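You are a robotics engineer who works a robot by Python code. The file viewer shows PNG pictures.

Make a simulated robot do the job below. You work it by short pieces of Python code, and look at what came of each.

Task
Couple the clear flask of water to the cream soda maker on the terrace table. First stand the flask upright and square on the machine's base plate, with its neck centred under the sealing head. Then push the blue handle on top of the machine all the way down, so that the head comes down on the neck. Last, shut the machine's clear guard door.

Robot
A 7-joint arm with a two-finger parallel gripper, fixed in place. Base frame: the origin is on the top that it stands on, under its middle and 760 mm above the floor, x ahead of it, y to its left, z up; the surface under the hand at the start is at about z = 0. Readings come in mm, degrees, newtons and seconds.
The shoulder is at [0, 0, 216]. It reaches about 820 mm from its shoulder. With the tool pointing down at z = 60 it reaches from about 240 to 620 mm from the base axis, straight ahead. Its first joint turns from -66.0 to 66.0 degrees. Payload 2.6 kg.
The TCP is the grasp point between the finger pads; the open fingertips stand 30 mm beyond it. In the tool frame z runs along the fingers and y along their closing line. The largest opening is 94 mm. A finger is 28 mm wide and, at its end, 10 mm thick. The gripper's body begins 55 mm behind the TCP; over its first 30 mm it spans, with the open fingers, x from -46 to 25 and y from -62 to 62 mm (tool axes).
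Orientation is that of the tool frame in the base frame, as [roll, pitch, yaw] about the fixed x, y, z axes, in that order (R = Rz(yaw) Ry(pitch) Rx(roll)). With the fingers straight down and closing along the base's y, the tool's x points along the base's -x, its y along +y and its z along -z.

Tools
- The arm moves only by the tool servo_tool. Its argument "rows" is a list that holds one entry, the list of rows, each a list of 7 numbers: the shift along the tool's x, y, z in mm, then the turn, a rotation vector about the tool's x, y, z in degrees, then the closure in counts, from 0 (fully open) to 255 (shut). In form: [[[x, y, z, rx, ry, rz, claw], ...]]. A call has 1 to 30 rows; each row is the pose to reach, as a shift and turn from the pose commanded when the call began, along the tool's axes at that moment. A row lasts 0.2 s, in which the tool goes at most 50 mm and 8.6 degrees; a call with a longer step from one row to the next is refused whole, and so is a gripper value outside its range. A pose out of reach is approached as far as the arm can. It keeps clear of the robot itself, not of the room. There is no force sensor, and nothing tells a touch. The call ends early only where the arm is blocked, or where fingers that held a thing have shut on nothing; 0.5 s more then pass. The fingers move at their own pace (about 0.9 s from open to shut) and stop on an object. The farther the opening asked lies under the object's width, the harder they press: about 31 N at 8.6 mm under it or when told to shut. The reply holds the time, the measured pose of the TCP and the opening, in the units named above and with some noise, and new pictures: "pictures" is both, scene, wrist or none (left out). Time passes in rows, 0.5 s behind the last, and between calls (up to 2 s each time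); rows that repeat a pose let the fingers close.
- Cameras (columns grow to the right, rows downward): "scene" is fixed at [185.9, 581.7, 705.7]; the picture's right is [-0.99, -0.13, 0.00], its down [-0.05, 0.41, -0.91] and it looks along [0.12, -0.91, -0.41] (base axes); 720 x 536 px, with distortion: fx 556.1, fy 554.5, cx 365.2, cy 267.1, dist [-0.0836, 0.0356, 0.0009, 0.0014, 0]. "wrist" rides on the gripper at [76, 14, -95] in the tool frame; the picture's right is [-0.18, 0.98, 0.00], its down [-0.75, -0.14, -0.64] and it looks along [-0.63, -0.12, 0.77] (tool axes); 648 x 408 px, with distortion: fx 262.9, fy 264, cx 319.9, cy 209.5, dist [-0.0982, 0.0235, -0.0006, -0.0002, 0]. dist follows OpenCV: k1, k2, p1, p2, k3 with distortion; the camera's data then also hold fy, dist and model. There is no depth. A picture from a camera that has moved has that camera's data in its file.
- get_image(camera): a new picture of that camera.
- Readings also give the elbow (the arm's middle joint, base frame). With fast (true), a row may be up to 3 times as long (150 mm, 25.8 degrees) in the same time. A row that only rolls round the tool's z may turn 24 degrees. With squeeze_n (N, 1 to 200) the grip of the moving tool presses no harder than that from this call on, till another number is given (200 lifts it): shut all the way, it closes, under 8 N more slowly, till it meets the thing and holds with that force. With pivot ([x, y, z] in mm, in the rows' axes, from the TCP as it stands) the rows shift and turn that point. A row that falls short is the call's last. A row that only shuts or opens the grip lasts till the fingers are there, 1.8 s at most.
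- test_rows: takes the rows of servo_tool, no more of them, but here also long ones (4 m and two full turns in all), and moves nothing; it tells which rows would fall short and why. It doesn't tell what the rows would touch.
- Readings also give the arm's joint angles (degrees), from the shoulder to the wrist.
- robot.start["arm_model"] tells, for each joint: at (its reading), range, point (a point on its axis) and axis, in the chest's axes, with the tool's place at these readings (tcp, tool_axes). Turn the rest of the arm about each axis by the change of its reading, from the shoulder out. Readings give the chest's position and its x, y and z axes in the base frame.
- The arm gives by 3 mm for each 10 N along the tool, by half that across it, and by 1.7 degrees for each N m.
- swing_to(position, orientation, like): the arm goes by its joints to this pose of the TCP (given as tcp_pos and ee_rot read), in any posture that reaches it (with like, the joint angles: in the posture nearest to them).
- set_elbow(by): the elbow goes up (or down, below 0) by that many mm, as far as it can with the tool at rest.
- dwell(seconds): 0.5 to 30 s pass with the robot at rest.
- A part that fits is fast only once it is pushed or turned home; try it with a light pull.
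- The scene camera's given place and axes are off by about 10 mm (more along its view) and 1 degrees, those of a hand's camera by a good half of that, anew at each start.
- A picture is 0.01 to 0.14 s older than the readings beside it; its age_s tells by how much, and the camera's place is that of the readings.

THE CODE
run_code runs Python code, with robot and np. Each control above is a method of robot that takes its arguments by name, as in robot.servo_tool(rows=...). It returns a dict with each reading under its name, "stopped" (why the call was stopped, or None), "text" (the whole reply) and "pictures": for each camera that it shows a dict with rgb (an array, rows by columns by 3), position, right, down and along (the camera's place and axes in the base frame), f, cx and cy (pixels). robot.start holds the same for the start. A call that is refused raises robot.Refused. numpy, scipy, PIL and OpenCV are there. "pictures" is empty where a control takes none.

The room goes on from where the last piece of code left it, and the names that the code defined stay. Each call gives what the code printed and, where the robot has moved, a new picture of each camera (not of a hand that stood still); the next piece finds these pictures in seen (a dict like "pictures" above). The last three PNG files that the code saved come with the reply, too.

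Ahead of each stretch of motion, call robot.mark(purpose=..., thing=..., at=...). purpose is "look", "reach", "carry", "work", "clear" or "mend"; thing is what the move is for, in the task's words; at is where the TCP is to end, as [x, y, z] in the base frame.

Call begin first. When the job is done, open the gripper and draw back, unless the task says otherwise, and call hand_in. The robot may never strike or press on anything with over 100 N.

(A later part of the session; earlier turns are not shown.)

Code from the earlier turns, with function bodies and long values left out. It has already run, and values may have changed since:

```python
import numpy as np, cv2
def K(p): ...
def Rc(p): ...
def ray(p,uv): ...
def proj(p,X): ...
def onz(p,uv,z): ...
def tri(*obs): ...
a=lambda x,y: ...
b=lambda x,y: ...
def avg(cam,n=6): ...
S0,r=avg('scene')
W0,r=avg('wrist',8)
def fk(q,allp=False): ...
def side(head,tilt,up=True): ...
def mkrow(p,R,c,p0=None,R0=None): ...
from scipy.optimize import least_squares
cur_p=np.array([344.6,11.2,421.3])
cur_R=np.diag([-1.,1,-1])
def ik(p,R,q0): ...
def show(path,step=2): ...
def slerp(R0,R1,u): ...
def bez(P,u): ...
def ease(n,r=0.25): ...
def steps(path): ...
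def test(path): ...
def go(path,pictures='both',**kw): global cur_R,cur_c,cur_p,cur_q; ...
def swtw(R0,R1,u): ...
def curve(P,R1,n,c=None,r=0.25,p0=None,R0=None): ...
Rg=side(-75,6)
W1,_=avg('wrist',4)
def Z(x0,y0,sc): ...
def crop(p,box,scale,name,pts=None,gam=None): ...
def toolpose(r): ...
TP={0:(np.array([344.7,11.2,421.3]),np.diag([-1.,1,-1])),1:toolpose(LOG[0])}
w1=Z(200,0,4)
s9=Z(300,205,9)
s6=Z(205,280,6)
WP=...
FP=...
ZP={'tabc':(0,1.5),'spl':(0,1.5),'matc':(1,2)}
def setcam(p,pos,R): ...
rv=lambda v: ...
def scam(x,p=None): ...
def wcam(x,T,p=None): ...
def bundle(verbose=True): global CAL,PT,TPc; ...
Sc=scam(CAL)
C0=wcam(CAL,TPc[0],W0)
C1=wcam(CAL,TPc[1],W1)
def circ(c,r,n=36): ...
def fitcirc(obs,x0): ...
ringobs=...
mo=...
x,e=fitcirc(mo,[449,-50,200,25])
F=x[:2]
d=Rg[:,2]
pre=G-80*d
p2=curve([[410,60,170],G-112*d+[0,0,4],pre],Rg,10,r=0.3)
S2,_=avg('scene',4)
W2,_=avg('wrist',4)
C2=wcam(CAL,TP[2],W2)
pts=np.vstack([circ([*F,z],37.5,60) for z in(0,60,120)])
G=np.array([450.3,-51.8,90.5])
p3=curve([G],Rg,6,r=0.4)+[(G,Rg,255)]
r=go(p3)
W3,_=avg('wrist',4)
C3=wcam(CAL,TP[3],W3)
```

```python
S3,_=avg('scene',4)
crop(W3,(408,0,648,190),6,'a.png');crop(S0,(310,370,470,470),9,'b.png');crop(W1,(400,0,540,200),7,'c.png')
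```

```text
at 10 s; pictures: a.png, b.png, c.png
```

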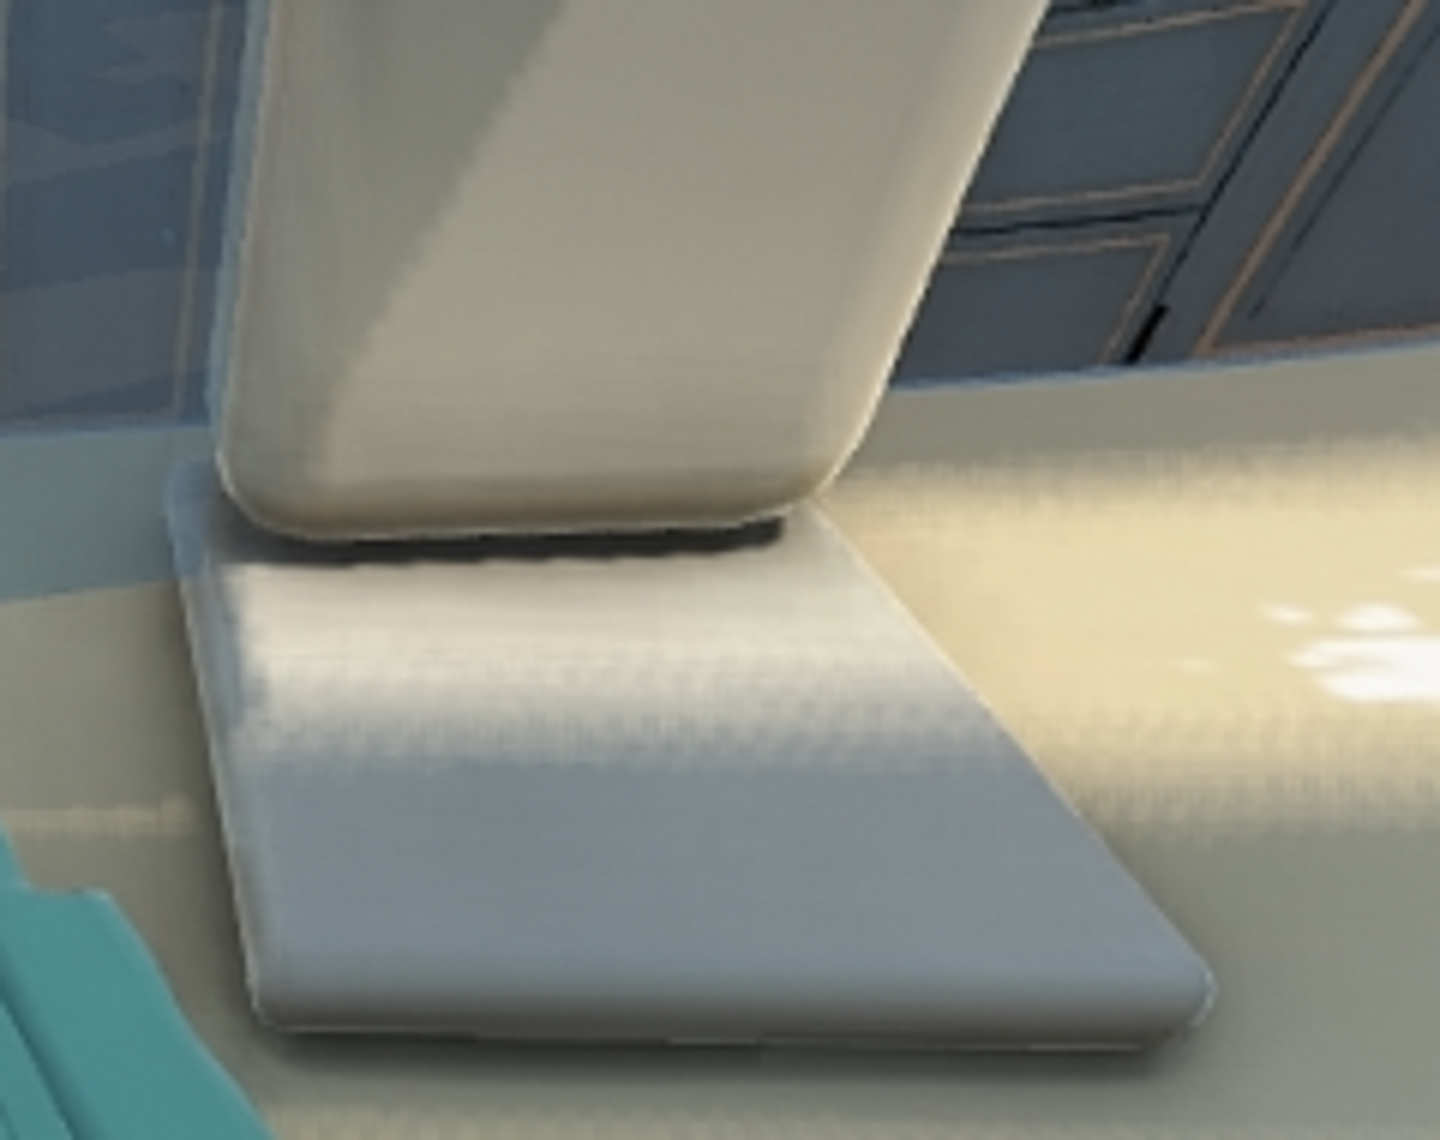

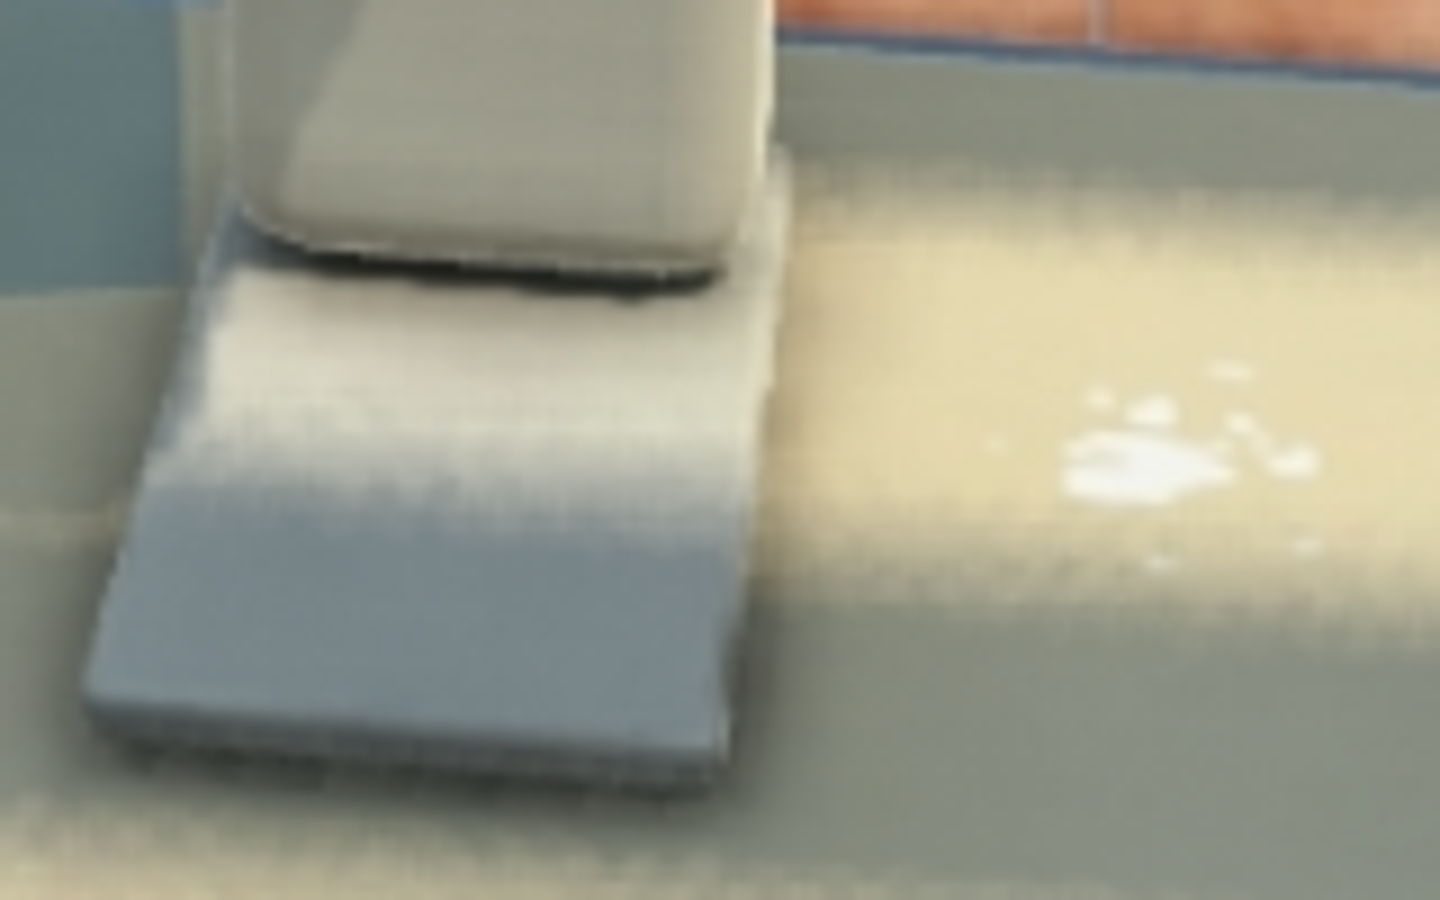

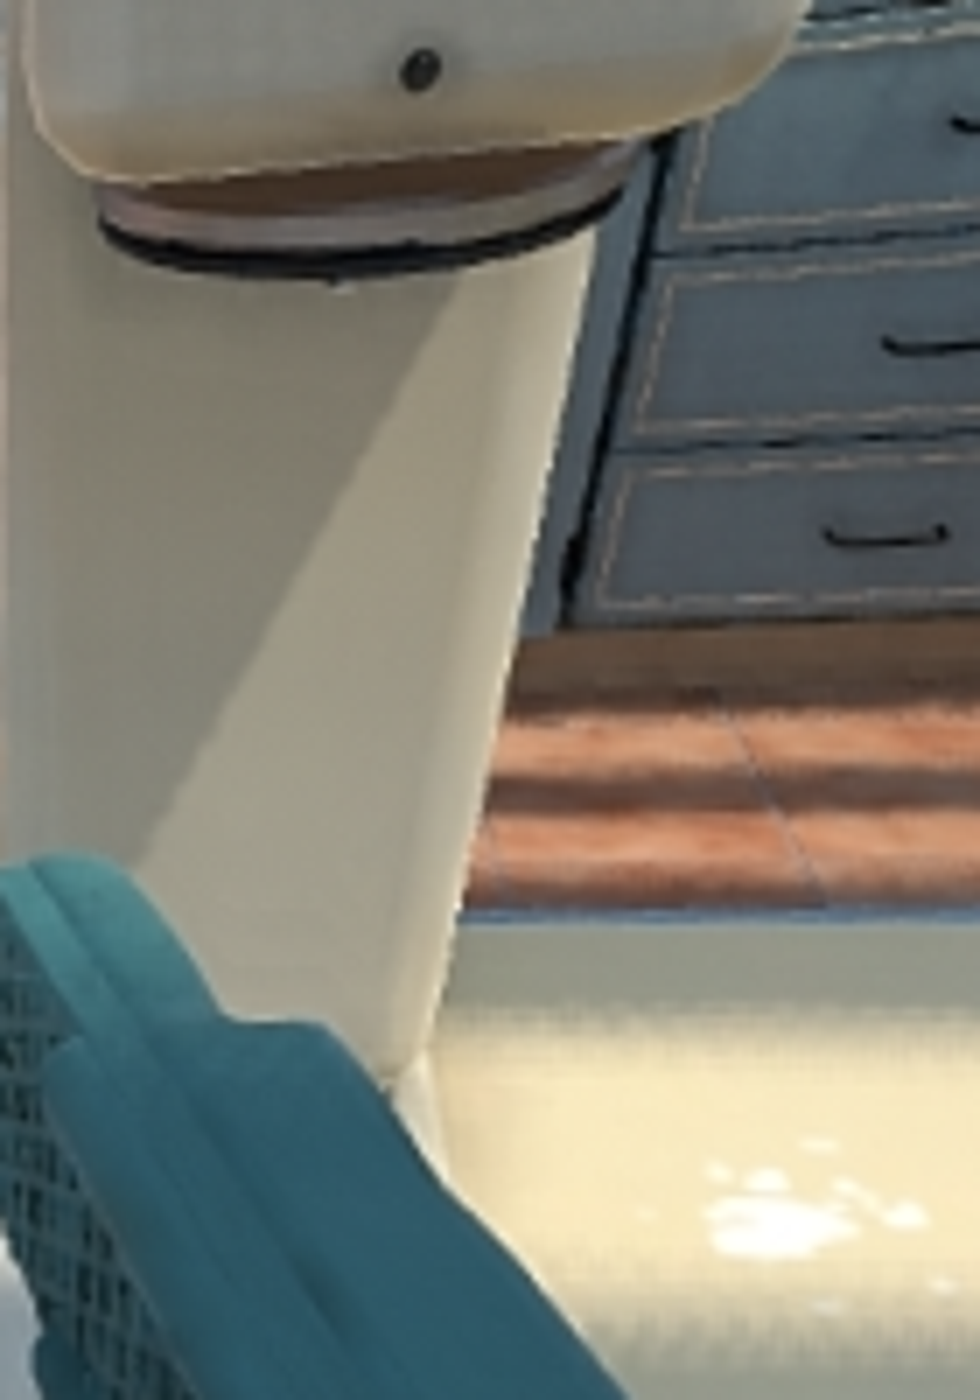

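```python
z6=Z(408,0,6);sp=Z(310,370,9);w7=Z(400,0,7);w2=Z(190,0,4);w3=Z(130,0,4);s5=Z(150,370,5)
WP['sp1']={'S':sp(1152,411),1:w7(767,1179),2:z6(1027,510),3:z6(1375,617)}
WP['sp2']={'S':sp(1100,398),1:w7(718,1171),2:z6(964,507),3:z6(1287,611)}
WP['sp3']={'S':sp(1294,462),1:w7(905,1216),2:z6(1224,526)}
WP['sp4']={'S':sp(1306,544),1:w7(941,1285),2:z6(1305,580)}
WP.pop('spl',None);WP.pop('pl+',None);WP.pop('pl-',None)
for k in('sp1','sp2','sp3','sp4'):ZP[k]=(0.3,2)
WP['dr3'][2]=z6(866,145);WP['tabc'][2]=w2(133,325);WP['tabc'][3]=w3(334,365);WP['hg1'][3]=z6(1147,337);WP['fr3'][3]=z6(1203,350)
WP['dot'][1]=w7(420,69)
FP['sc1'][2][2]=s5(291,722);FP['sc2'][2][2]=s5(359,717);FP['l+'][2][2]=s5(304,526)
bundle()
Sc=scam(CAL);C0,C1,C2,C3=[wcam(CAL,TPc[i]) for i in range(4)]
from scipy.optimize import minimize_scalar
def raybox(o,d,c,h,yaw):
    R=rv([0,0,yaw]);o=R.T@(o-c);d=R.T@d
    def g(t):
        q=np.abs(o+t*d)-h;return np.linalg.norm(np.maximum(q,0))+min(q.max(),0)
    return minimize_scalar(g,bounds=(0,2000),method='bounded',options={'xatol':1e-6}).fun
sil=[(C3,[z6(*u) for u in[(190,640),(235,880),(400,1031),(750,1045),(1100,1050),(1217,990),(1130,868),(1000,720),(870,567)]]),
(C2,[z6(*u) for u in[(68,540),(80,720),(250,818),(550,817),(750,816),(832,765),(760,652),(680,535),(610,432)]]),
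(Sc,[sp(*u) for u in[(190,335),(115,580),(250,748),(600,778),(762,450),(745,580)]]),
(C0,[b(*u) for u in[(480,97),(600,60),(720,23),(785,85),(860,270),(800,360),(680,389)]]),
(C1,[w1(773,720),w1(769,810),w1(805,855)])]
rs=[ray(p,u) for p,us in sil for u in us]
def f(x):
    cx,fy_,hw,H,rr,yaw=x
    c=np.array([cx,fy_,H/2])+rv([0,0,yaw])@[0,-120,0]
    return [raybox(o,d,c,np.array([hw,120,H/2])-rr,yaw)-rr for o,d in rs]
so=least_squares(f,[300,-175,65,16,5,0.5],diff_step=1e-3);print('plate',so.x,so.fun)
ringobs=[(Sc,ringobs[0][1]),(C0,ringobs[1][1]),(C1,[w7(*u) for u in[(101,225),(150,256),(220,268),(320,270),(420,260),(520,240),(590,215),(621,190)]])]
print('ring',*fitcirc(ringobs,[300,-240,260,42]))
def ony(p,uv,y):
    o,d=ray(p,uv); return o+d*(y-o[1])/d[1]
for y in(-245,-250): print('nozzle',ony(C1,w7(340,290),y),'rod',ony(Sc,s9(518,560),y),'bar',ony(Sc,s9(518,190),y),ony(Sc,s9(518,134),y),ony(Sc,s9(518,246),y))
```

```text
dot [ 301.2 -198.   284.4] [-0.   0.2 -0.   0.4  0.3  0.1]
dct [ 482.  -274.4  258.1] [ 0.7 -0.   0.2  0.4 -0.1  0.2]
dcb [ 477.7 -272.9   23.3] [-0.  -0.  -0.  -0.1 -0.1 -0. ]
tabc [ 791.8 -440.8    0.8] [-0.  -0.3  0.1  0.  -0.1  0.2  0.1  0.1]
mouth [449.9 -52.1 198.8] [-0.1  0.7 -0.1 -0.4 -0.2 -0.6]
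dr2 [ -550.1 -2106.   -173.8] [-0.1 -0.1  0.1  0.2]
dr3 [ -558.4 -2129.9  -371.2] [ 0.1 -0.  -0.2  0.2  0.  -0.2]
dr4 [ -554.2 -2114.5  -555. ] [ 0.   0.1 -0.  -0.1]
hg1 [ -858.5 -2147.8  -580.2] [ 0.2  0.2 -0.3  0.3 -0.1 -0.7]
hg2 [ 1155.7 -2131.5    21.6] [ 0. -0. -0.  0.]
hg3 [ 1832.6 -2116.3    24.2] [-0.1  0.1  0.2 -0.1]
hg4 [ 1794.2 -2053.9  -543.5] [-0.1  0.1  0.2 -0.2]
fr1 [ 1215.2 -2140.1  -607.3] [-0.2  0.   0.4 -0.1]
fr2 [ 1732.2 -2051.1    60.5] [-0.1  0.   0.1 -0.1]
fr3 [ -923.7 -2149.6  -607.6] [-0.3 -0.6  0.3  0.2  0.1  0.6]
matc [694.9 -18.4   1.2] [ 0.   0.1 -0.   0.1]
hbot [ 481.9 -161.3  119.3] [ 0.1 -0.2 -0.1  0.2]
htop [ 486.4 -171.7  183.6] [ 0.3 -0.1 -0.2  0.1]
sp1 [ 152.3 -308.7    0.4] [ 0.2  0.  -0.2  0.1  0.  -0.   0.  -0.1]
sp2 [ 163.8 -311.8    0.6] [ 0.1 -0.1 -0.1 -0.  -0.1 -0.2  0.1  0.2]
sp3 [ 121.9 -294.3    0.9] [ 0.1  0.1 -0.1 -0.   0.  -0. ]
sp4 [ 120.  -267.9    0.5] [-0.   0.2  0.1 -0.1 -0.1 -0.1]
r+ [13.7 47.4 29.9] [-0.1 -0.4 -0.3  0.6]
r- [-14.4  47.2  29.7] [-0.1 -0.3]
l+ [ 13.7 -47.2  29.9] [-0.1 -0.4  0.1 -0.2 -0.8 -0.5  0.3 -0.1]
l- [-13.6 -47.3  30.1] [0.3 0.2]
ro+ [14.3 56.2 30.5] [-0.2 -0.3]
ro- [-13.7  56.3  30.7] [-0.1 -0.4]
sc1 [ 23.6 -39.1 -62.6] [ 0.   0.1  0.  -0.2 -0.2  0.1]
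sc2 [ 23.6 -21.5 -62.6] [ 0.1  0.1 -0.5 -0.1 -0.1 -0.1]
sc3 [ 23.6  21.5 -62.6] [0.  0.  0.1 0.  0.6 0.2]
sc4 [ 23.6  39.1 -62.6] [-0.   0.1 -0.1  0.   0.3  0.6]
cal [2.64, -2.98, 3.72, -0.27, -0.04, 0.01, -4.56, 2.57, -4.03, 0.12, -0.53, 0.13] 
sd [1.3, 1.3, 2.54, 0.11, 0.1, 0.12, 0.5, 0.19, 0.7, 0.1, 0.08, 0.12] cost 24.056066043897996 sd dot [0.7 1.3 0.9]
plate [ 300.6 -174.7   65.2   15.8    9.     0.1] [ 0.7  0.3 -0.3  0.6  0.2  0.1  0.3 -0.2 -0.2  0.   0.4  0.4  0.3  0.
  0.3  0.   0.2  0.7 -2.1 -1.2 -0.7 -1.  -0.  -0.3 -0.5 -0.3  0.1 -0.7
  1.6  0.4  0.1  1.1  0.2 -0.7]
ring [ 301.2 -249.4  256.9   41.6] [ 0.4  0.5  0.6  0.5  0.5  0.5  0.2 -1.  -1.2 -0.3  0.7  0.7 -0.5 -0.2
 -0.5 -0.6 -0.5  0.   0.4  0.6  0.5]
nozzle [ 302.2 -245.   243.4] rod [ 301.2 -245.   339.8] bar [ 300.8 -245.   411.1] [ 300.7 -245.   421.5] [ 300.9 -245.   400.6]
nozzle [ 301.5 -250.   242. ] rod [ 301.9 -250.   337.6] bar [ 301.5 -250.   409.3] [ 301.5 -250.   419.8] [ 301.6 -250.   398.7]
at 10 s; pictures: none, as the robot has not moved
```

```python
Rp=side(-90,6)
robot.mark(purpose="carry",thing="clear flask of water",at=[301,-249,106])
p4=curve([G+[0,0,40],[385,-48,119],[305,-60,119],[301,-125,119]],Rp,14,r=0.35)
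for p,_,_ in p4: print(p)
test(p4)
r=go(p4);TP[4]=toolpose(r)
W4,_=avg('wrist',4);S4,_=avg('scene',4)
C4=wcam(CAL,TP[4],W4)
crop(W4,(130,0,490,260),4,'a.png');crop(S4,(260,300,460,536),5,'b.png')
```

```text
[450.2 -51.8  92.9]
[449.  -51.7  99. ]
[444.3 -51.6 106.4]
[434.4 -51.6 112.9]
[419.2 -52.1 117.2]
[400.7 -53.7 119.3]
[380.2 -57.  120.1]
[359.1 -62.5 120. ]
[339.1 -70.8 119.7]
[321.9 -82.5 119.3]
[309.8 -96.6 119.1]
[ 303.5 -110.6  119. ]
[ 301.3 -121.1  119. ]
[ 301. -125.  119.]
14 [21.7  1.4] every row is in reach
time: 12.8
tcp_pos: [301.8, -126.6, 119.9]
ee_rot: [-179.6, -84.2, -90.4]
finger_gap: 77.0
joint angles: [-4.8, 40.0, 9.6, 128.6, -115.4, 113.3, -47.5]
elbow: [216.8, 22.8, 436.9]
joints allow a turn about the tool's z of: [250.0, -130.0]
chest position: [0.5, 0.0, 216.3]
chest axes: [[1.0, 0.0, 0.0], [0.0, 1.0, 0.0], [0.0, 0.0, 1.0]]
stopped None cmd [ 301. -125.  119.] d [ 0.8 -1.6  0.9] drot [-0.2, -0.04, -0.0] fk [ 300.9 -125.5  119.6]
at 13 s; pictures: scene, wrist, a.png, b.png
```

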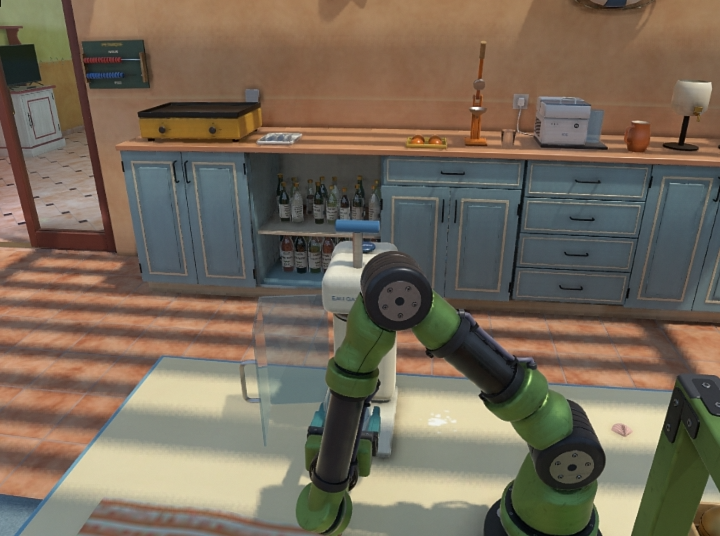

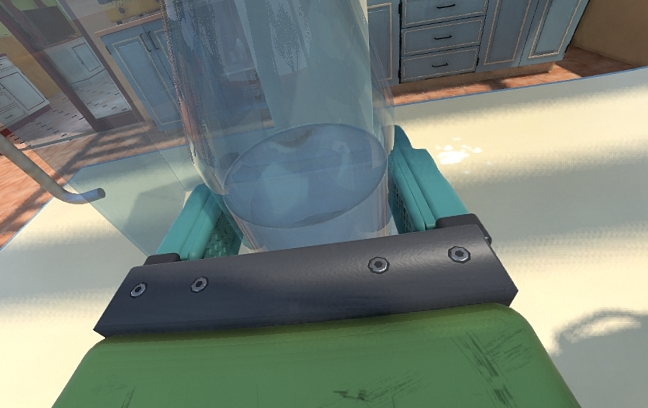

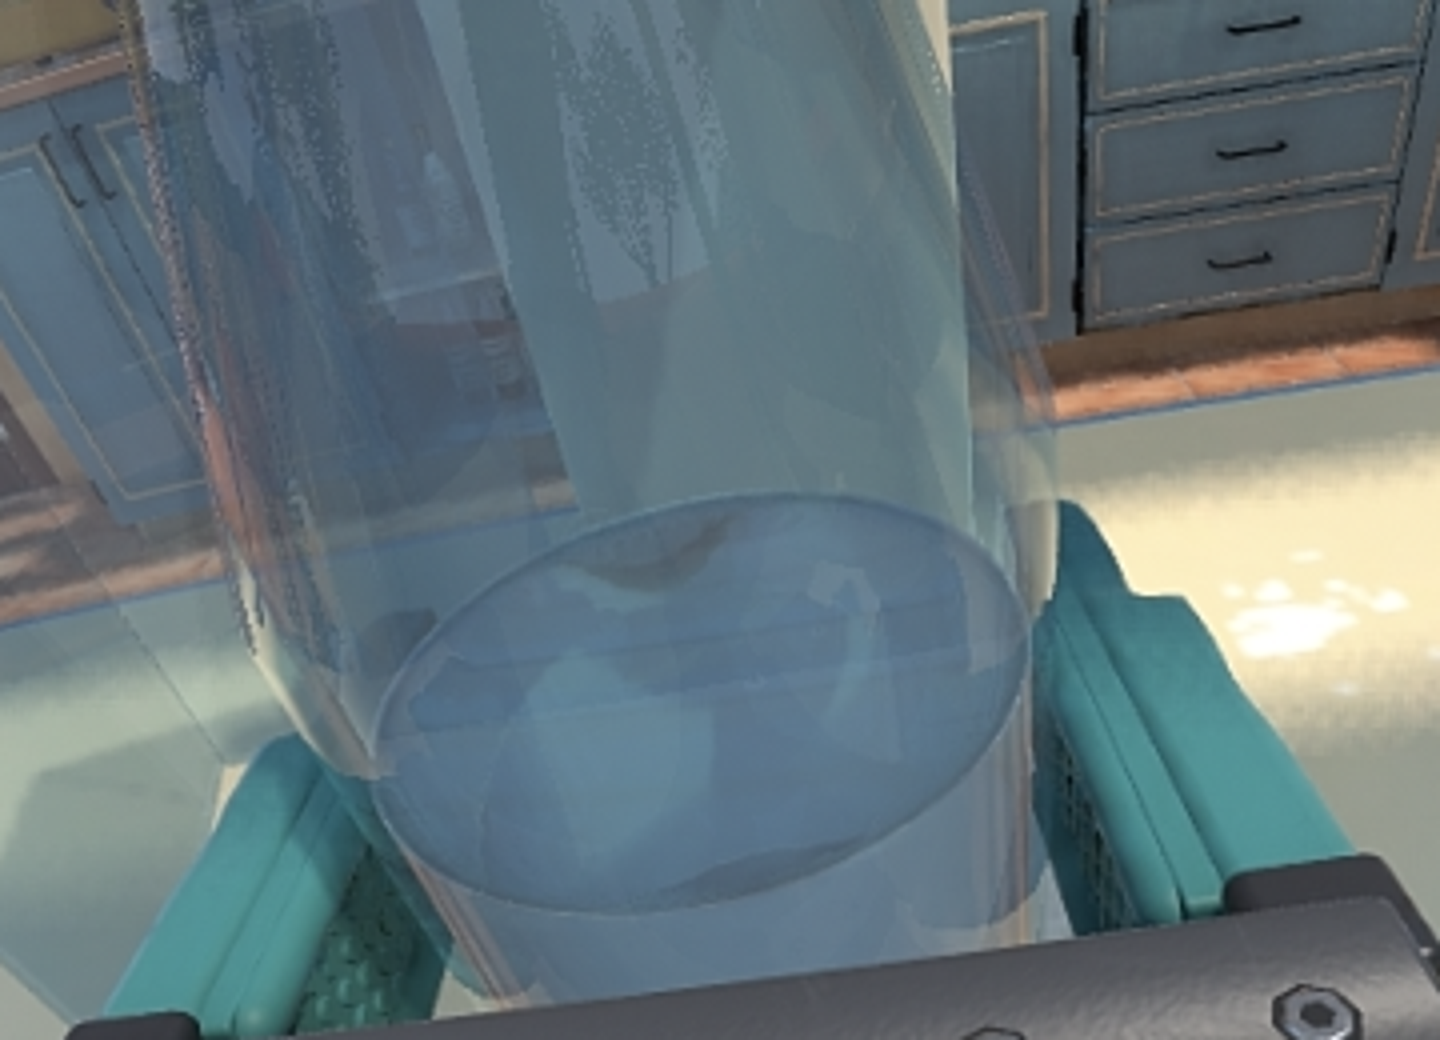

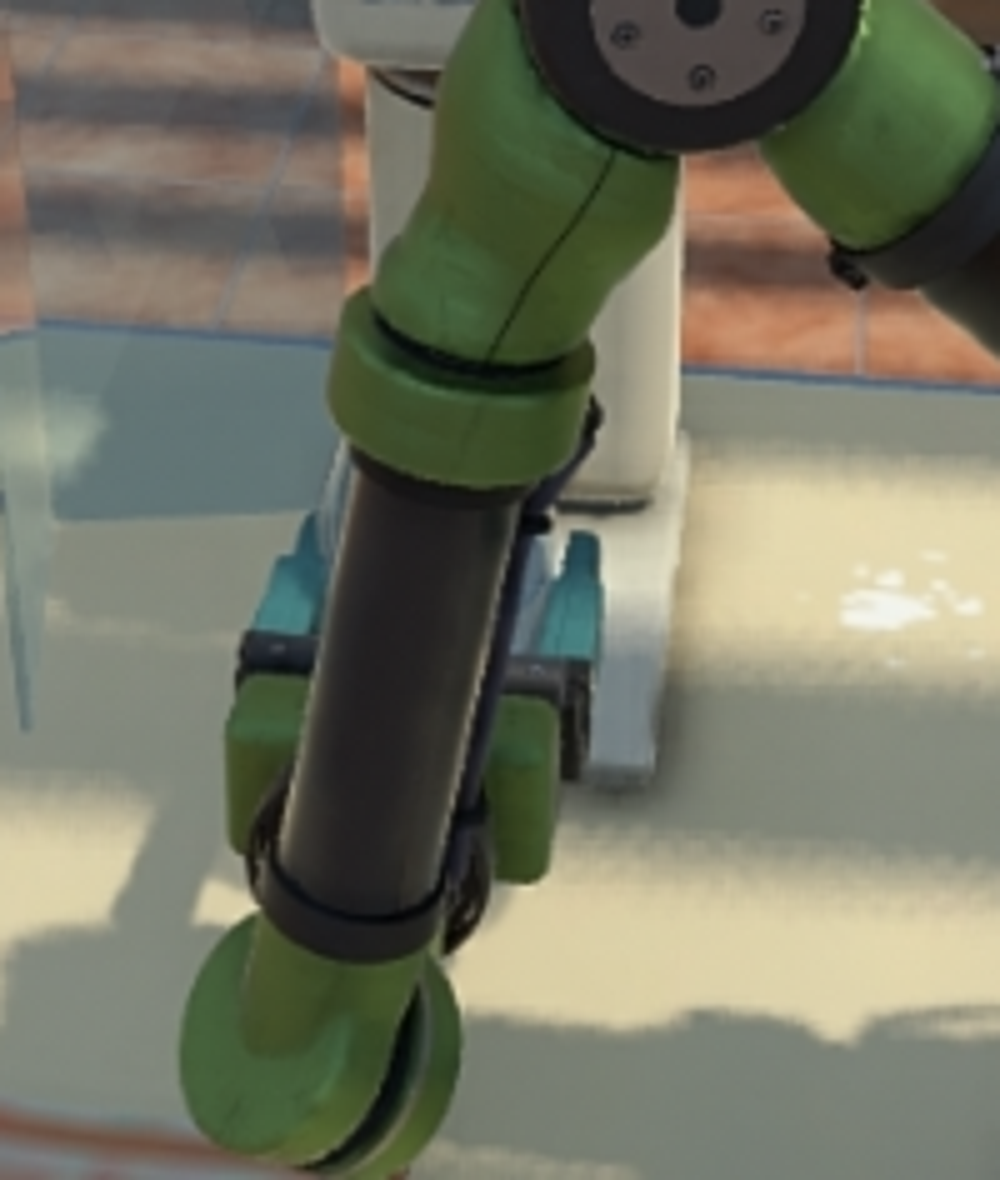

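```python
wat2=[w2(*u) for u in[(268,465),(310,410),(400,366),(500,339),(590,331),(660,352),(684,390),(650,443),(560,489),(460,519),(370,527),(295,508)]]
wat3=[w3(*u) for u in[(372,770),(400,680),(480,598),(600,530),(700,500),(800,492),(900,508),(990,560),(1031,645),(1000,740),(900,826),(780,888),(620,915),(500,896),(410,848)]]
s7=Z(205,380,7)
watS=[s7(*u) for u in[(128,525),(165,450),(250,404),(330,392),(400,412),(437,480),(400,555),(320,600),(240,612),(160,585)]]
x,e=fitcirc([(C2,wat2),(Sc,watS)],[450,-52,105,35]);print(x,e)
def fitxy(C,uv,z):
    P=np.array([onz(C,u,z) for u in uv])[:,:2]
    so=least_squares(lambda c:np.linalg.norm(P-c[:2],axis=1)-c[2],[*P.mean(0),34]);return so.x
print(fitxy(C3,wat3,x[2]),TPc[3][0]);print(fitxy(C4,wat3,x[2]+TP[4][0][2]-TPc[3][0][2]),TP[4][0])
for k in('sp1','sp2','sp3','dr3'): print(k,(proj(C4,PT[k])[0]-[130,0]+.5)*4-.5)
```

```text
[449.3 -51.4 106.7  34.2] [-0.8  0.4  1.5  1.1 -0.4 -0.6 -0.7  0.1  1.3  0.5 -0.3 -0.4  0.3  0.5
  0.3 -0.3 -0.5  0.5  0.5  0.3 -0.2 -0.2]
[451.5 -51.3  34.5] [451.5 -51.2  89.9]
[ 301.3 -126.1   34.6] [ 301.4 -126.1  119.8]
sp1 [1271.5  590.2]
sp2 [1231.5  589.4]
sp3 [1388.8  600.8]
dr3 [1252.7  151.6]
at 13 s; pictures: none, as the robot has not moved
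```

```python
PL=np.array([301.0,-248.6,105.6])
p5=curve([[301,-215,118],[301,-247,118],PL+[0,0,11],PL],Rp,13,r=0.3)
for p,_,_ in p5: print(p)
test(p5)
r=go(p5);TP[5]=toolpose(r)
W5,_=avg('wrist',4);S5,_=avg('scene',4)
crop(W5,(130,0,490,260),4,'a.png');crop(S5,(260,280,460,516),5,'b.png')
```

```text
[ 301.  -131.9  118.9]
[ 301.  -150.2  118.7]
[ 301.  -173.7  118.5]
[ 301.  -196.   118.2]
[ 301.  -213.6  117.8]
[ 301.  -226.8  117.3]
[ 301.  -236.1  116.5]
[ 301.  -242.4  115.3]
[ 301.  -246.1  113.6]
[ 301.  -247.9  111.2]
[ 301.  -248.5  108.6]
[ 301.  -248.6  106.4]
[ 301.  -248.6  105.6]
13 [23.5  0. ] every row is in reach
time: 15.8
tcp_pos: [301.2, -247.3, 105.7]
ee_rot: [-179.3, -84.3, -90.7]
finger_gap: 77.0
joint angles: [9.4, 42.2, 0.2, 128.8, -128.9, 99.8, -39.7]
elbow: [225.1, -37.0, 427.8]
joints allow a turn about the tool's z of: [240.0, -140.0]
chest position: [0.5, 0.0, 216.3]
chest axes: [[1.0, 0.0, 0.0], [0.0, 1.0, 0.0], [0.0, 0.0, 1.0]]
stopped None cmd [ 301.  -248.6  105.6] d [0.2 1.3 0.1] drot [-0.3, -0.07, -0.0] fk [ 300.7 -247.7  105. ]
at 16 s; pictures: scene, wrist, a.png, b.png
```

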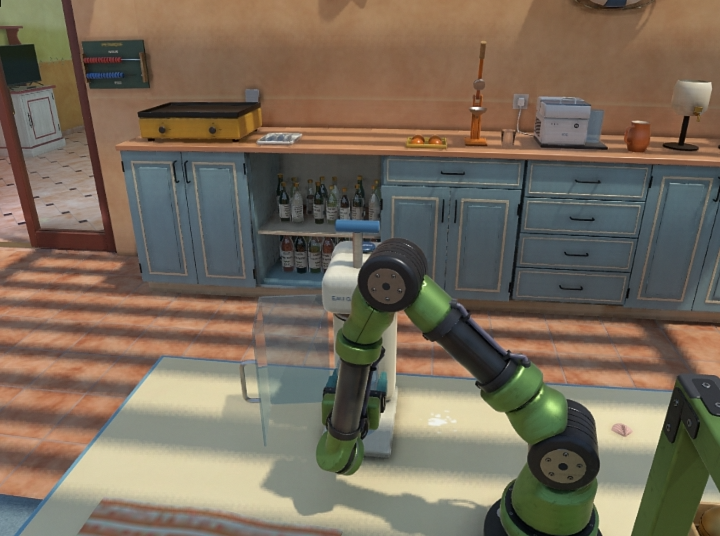

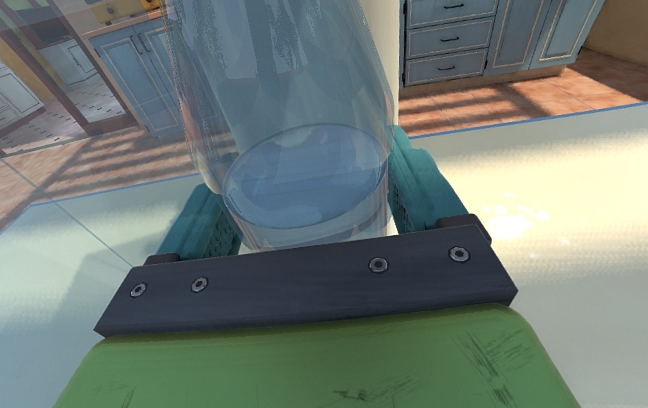

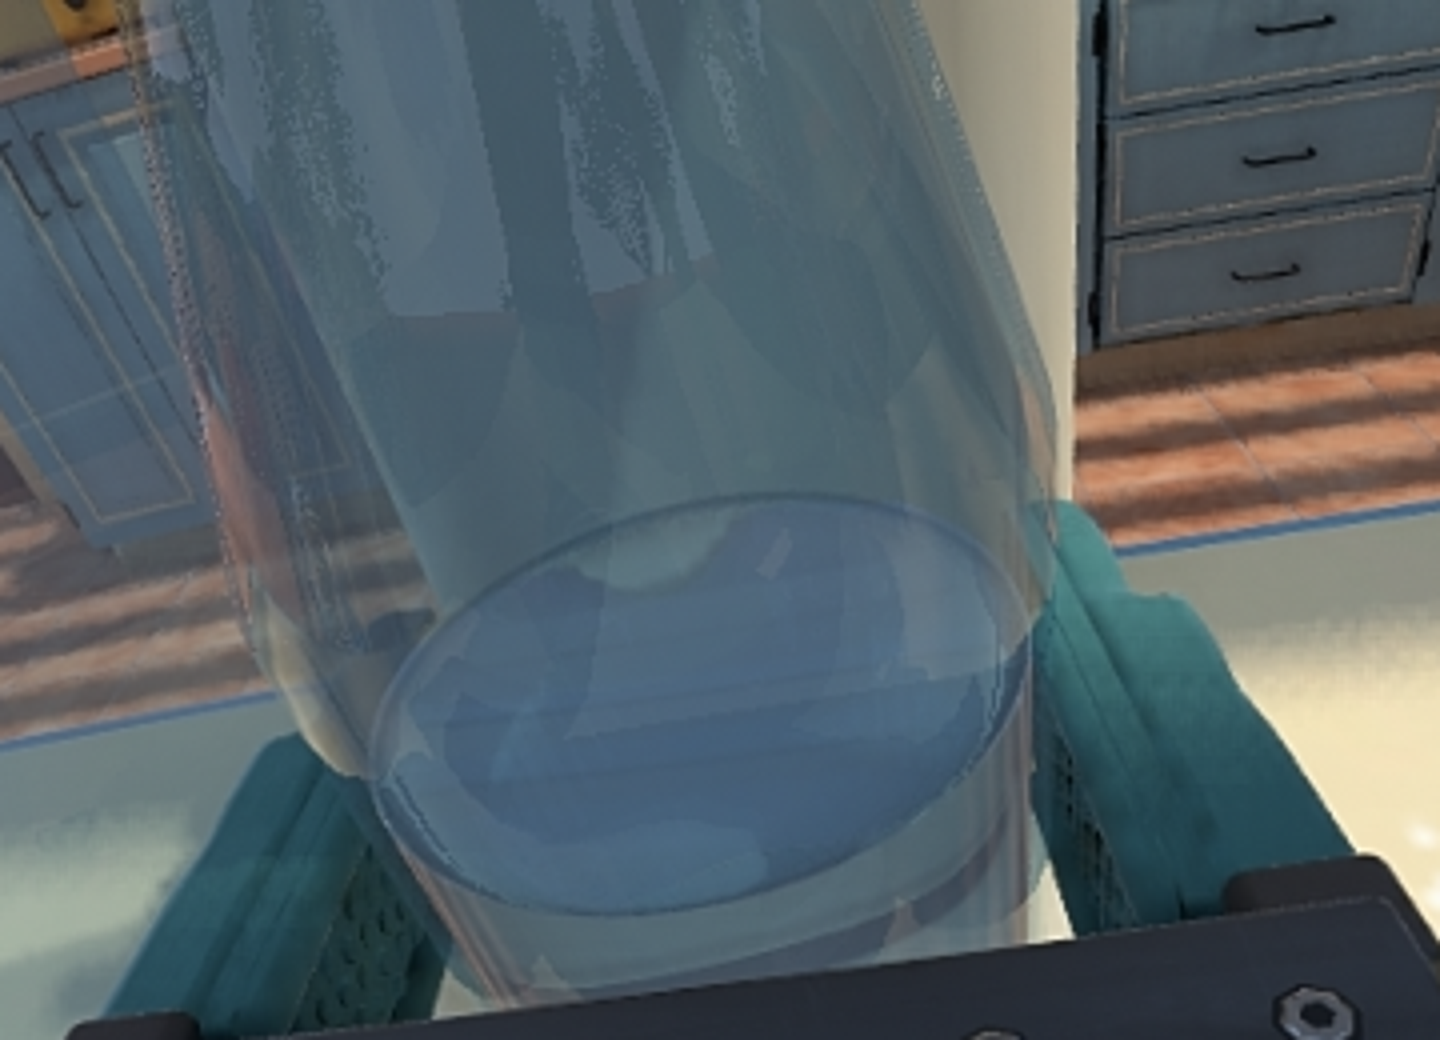

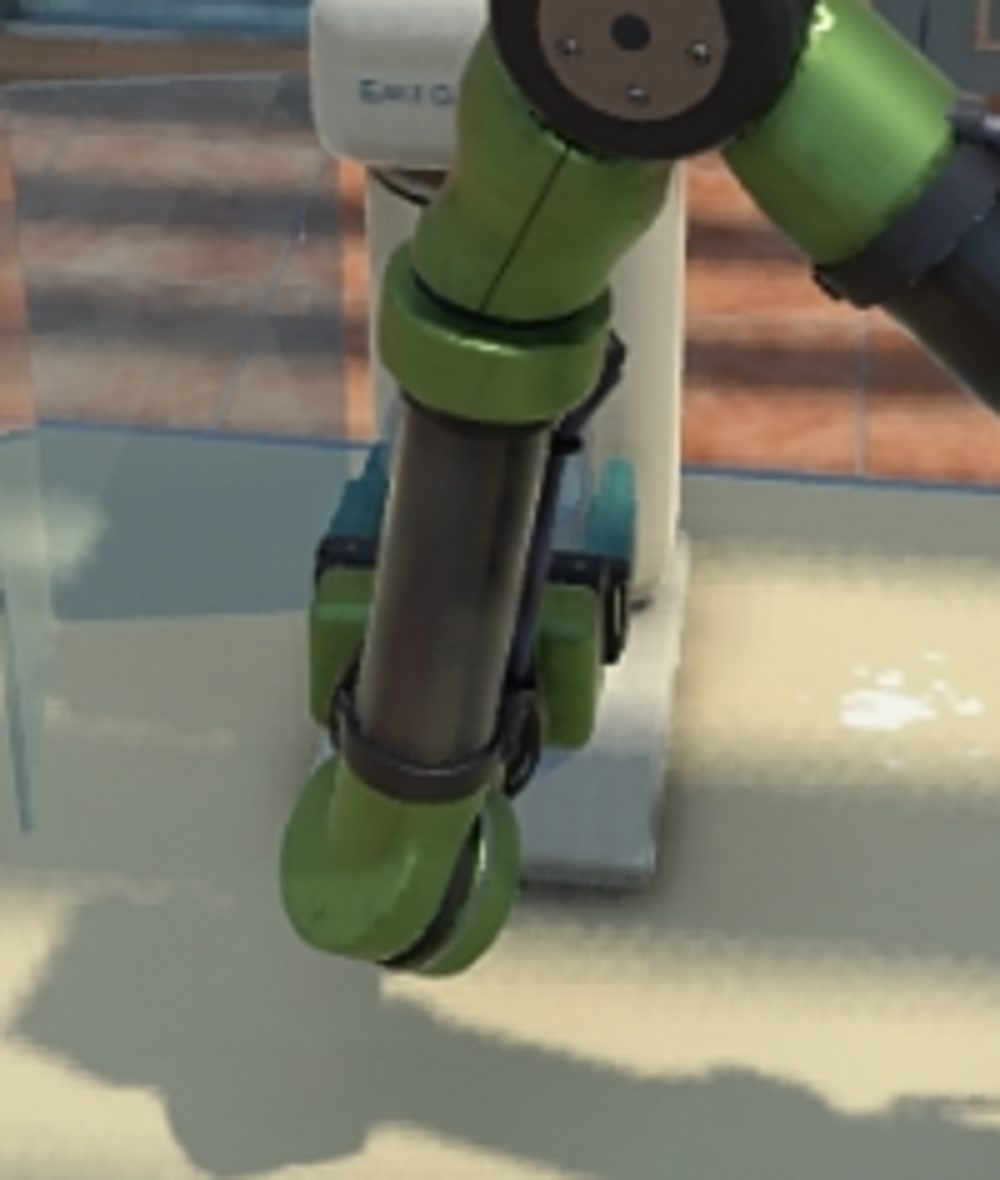

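```python
robot.mark(purpose="clear",thing="clear flask of water",at=[301,-135,250])
Ra=side(-90,16)
p6=[(cur_p,cur_R,0)]
for u in ease(12,0.3):
    p6.append((bez([cur_p,[301,-160,112],[301,-125,120],[301,-135,250]],u),side(-90,6+10*u**3),0))
for p,_,_ in p6: print(p)
test(p6)
r=go(p6);TP[6]=toolpose(r)
W6,_=avg('wrist',4);S6,_=avg('scene',4);C6=wcam(CAL,TP[6])
pts=np.vstack([circ([301.2,-249,215.5],23.3),circ([301.2,-249,257],41.5,60)])
crop(W6,(150,0,450,250),4,'a.png',proj(C6,pts));crop(S6,(260,280,460,516),5,'b.png',proj(Sc,pts))
```

```text
[ 301.  -248.6  105.6]
[ 301.  -242.6  106. ]
[ 301.  -226.5  107.4]
[ 301.  -205.6  110. ]
[ 301.  -185.2  114.4]
[ 301.  -168.3  121.3]
[ 301.  -154.8  131.4]
[ 301.  -144.7  145.8]
[ 301.  -137.8  165.2]
[ 301.  -134.1  190.5]
[ 301.  -133.4  218.6]
[ 301.  -134.4  241.2]
[ 301. -135.  250.]
13 [28.1  2.1] every row is in reach
time: 19.3
tcp_pos: [300.9, -137.0, 250.4]
ee_rot: [179.2, -74.2, -89.3]
finger_gap: 93.8
joint angles: [-1.4, 9.7, 9.7, 128.5, -105.4, 104.7, -73.9]
elbow: [77.2, 7.0, 515.6]
joints allow a turn about the tool's z of: [240.0, -90.0]
chest position: [0.5, 0.0, 216.3]
chest axes: [[1.0, 0.0, 0.0], [0.0, 1.0, 0.0], [0.0, 0.0, 1.0]]
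stopped None cmd [ 301. -135.  250.] d [-0.1 -2.   0.4] drot [-0.2, 0.22, -0.07] fk [ 301.4 -136.5  250.5]
at 19 s; pictures: scene, wrist, a.png, b.png
```

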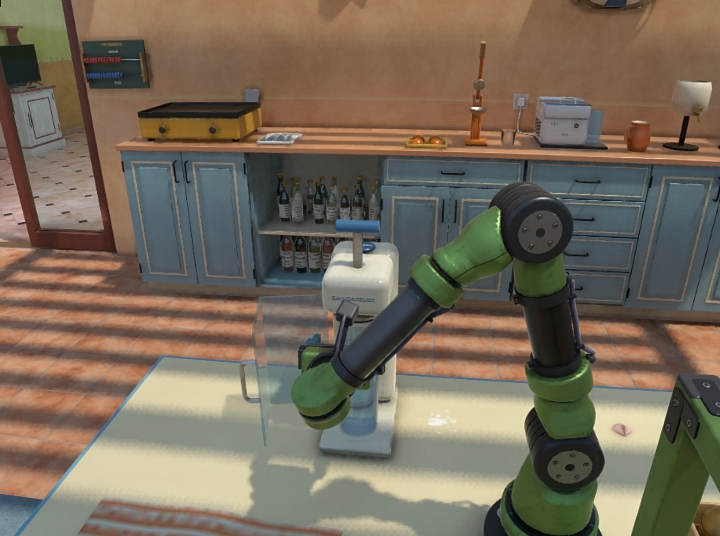

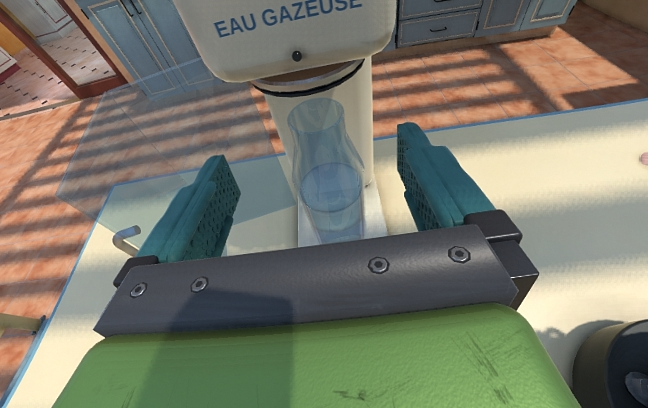

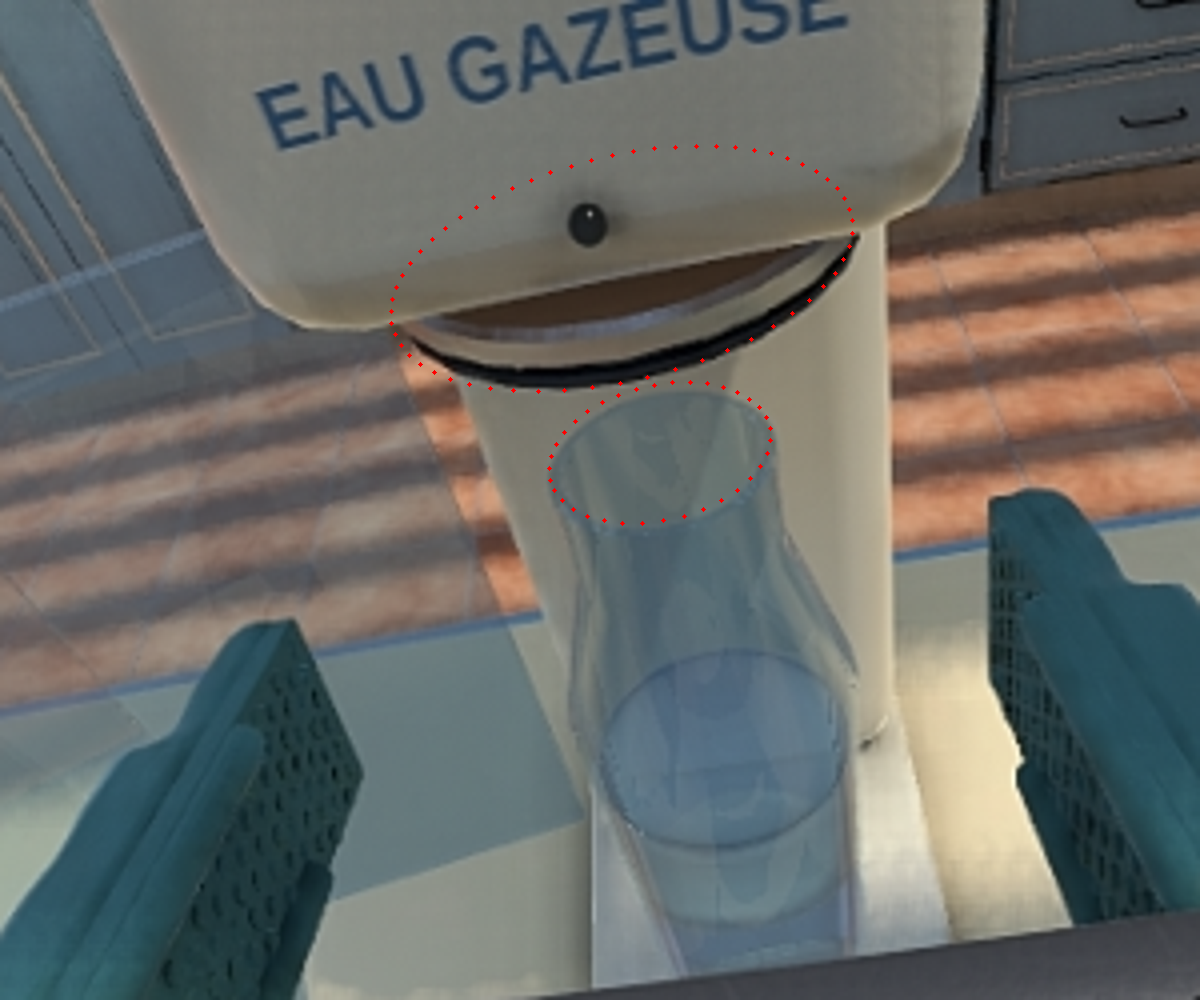

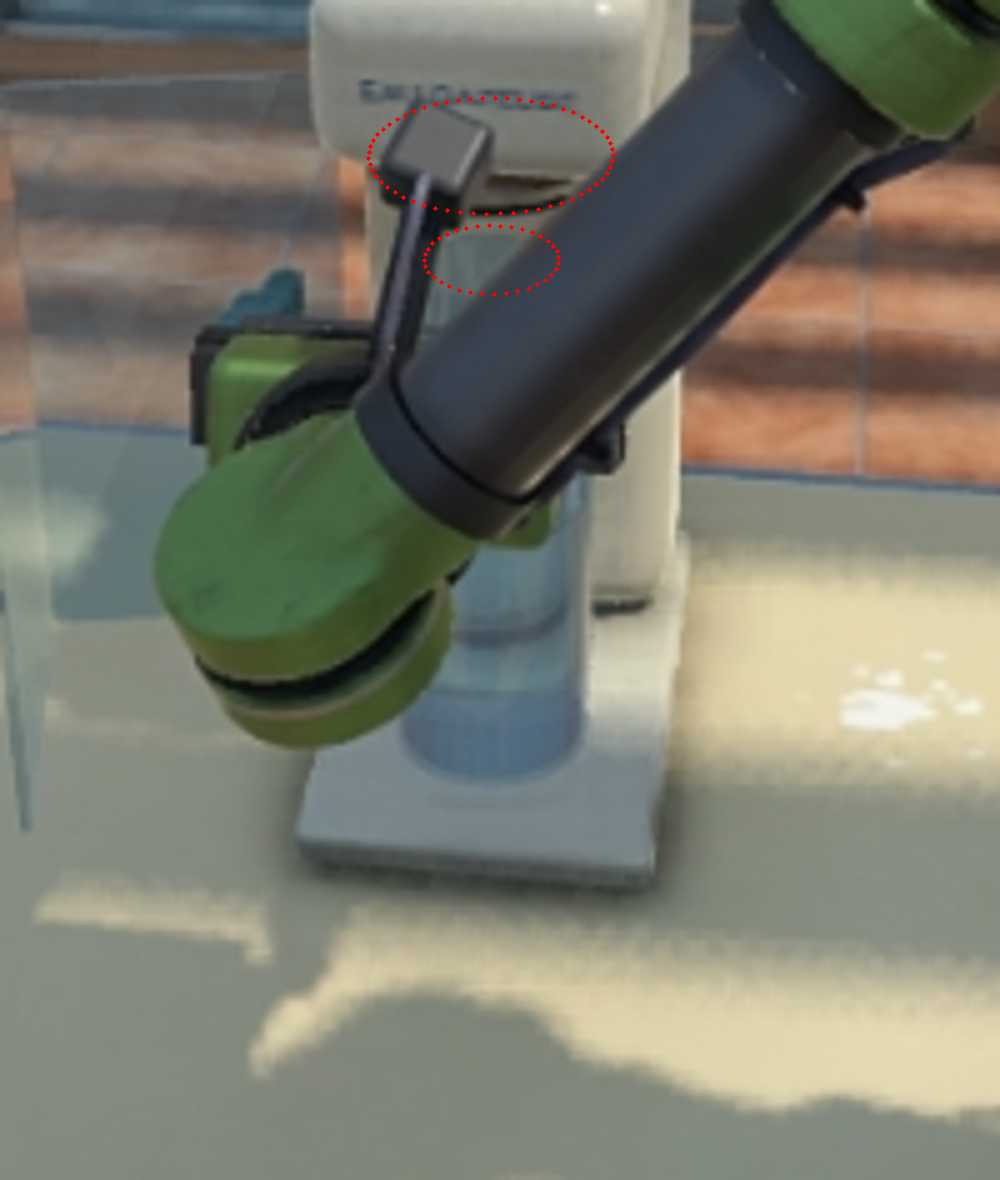

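```python
w6=Z(150,0,4);sm=Z(260,280,5)
crop(W6,(235,40,385,145),9,'a.png');crop(W6,(30,40,330,280),4,'b.png');crop(W0,(10,50,130,160),9,'c.png')
```

```text
at 19 s; pictures: a.png, b.png, c.png
```

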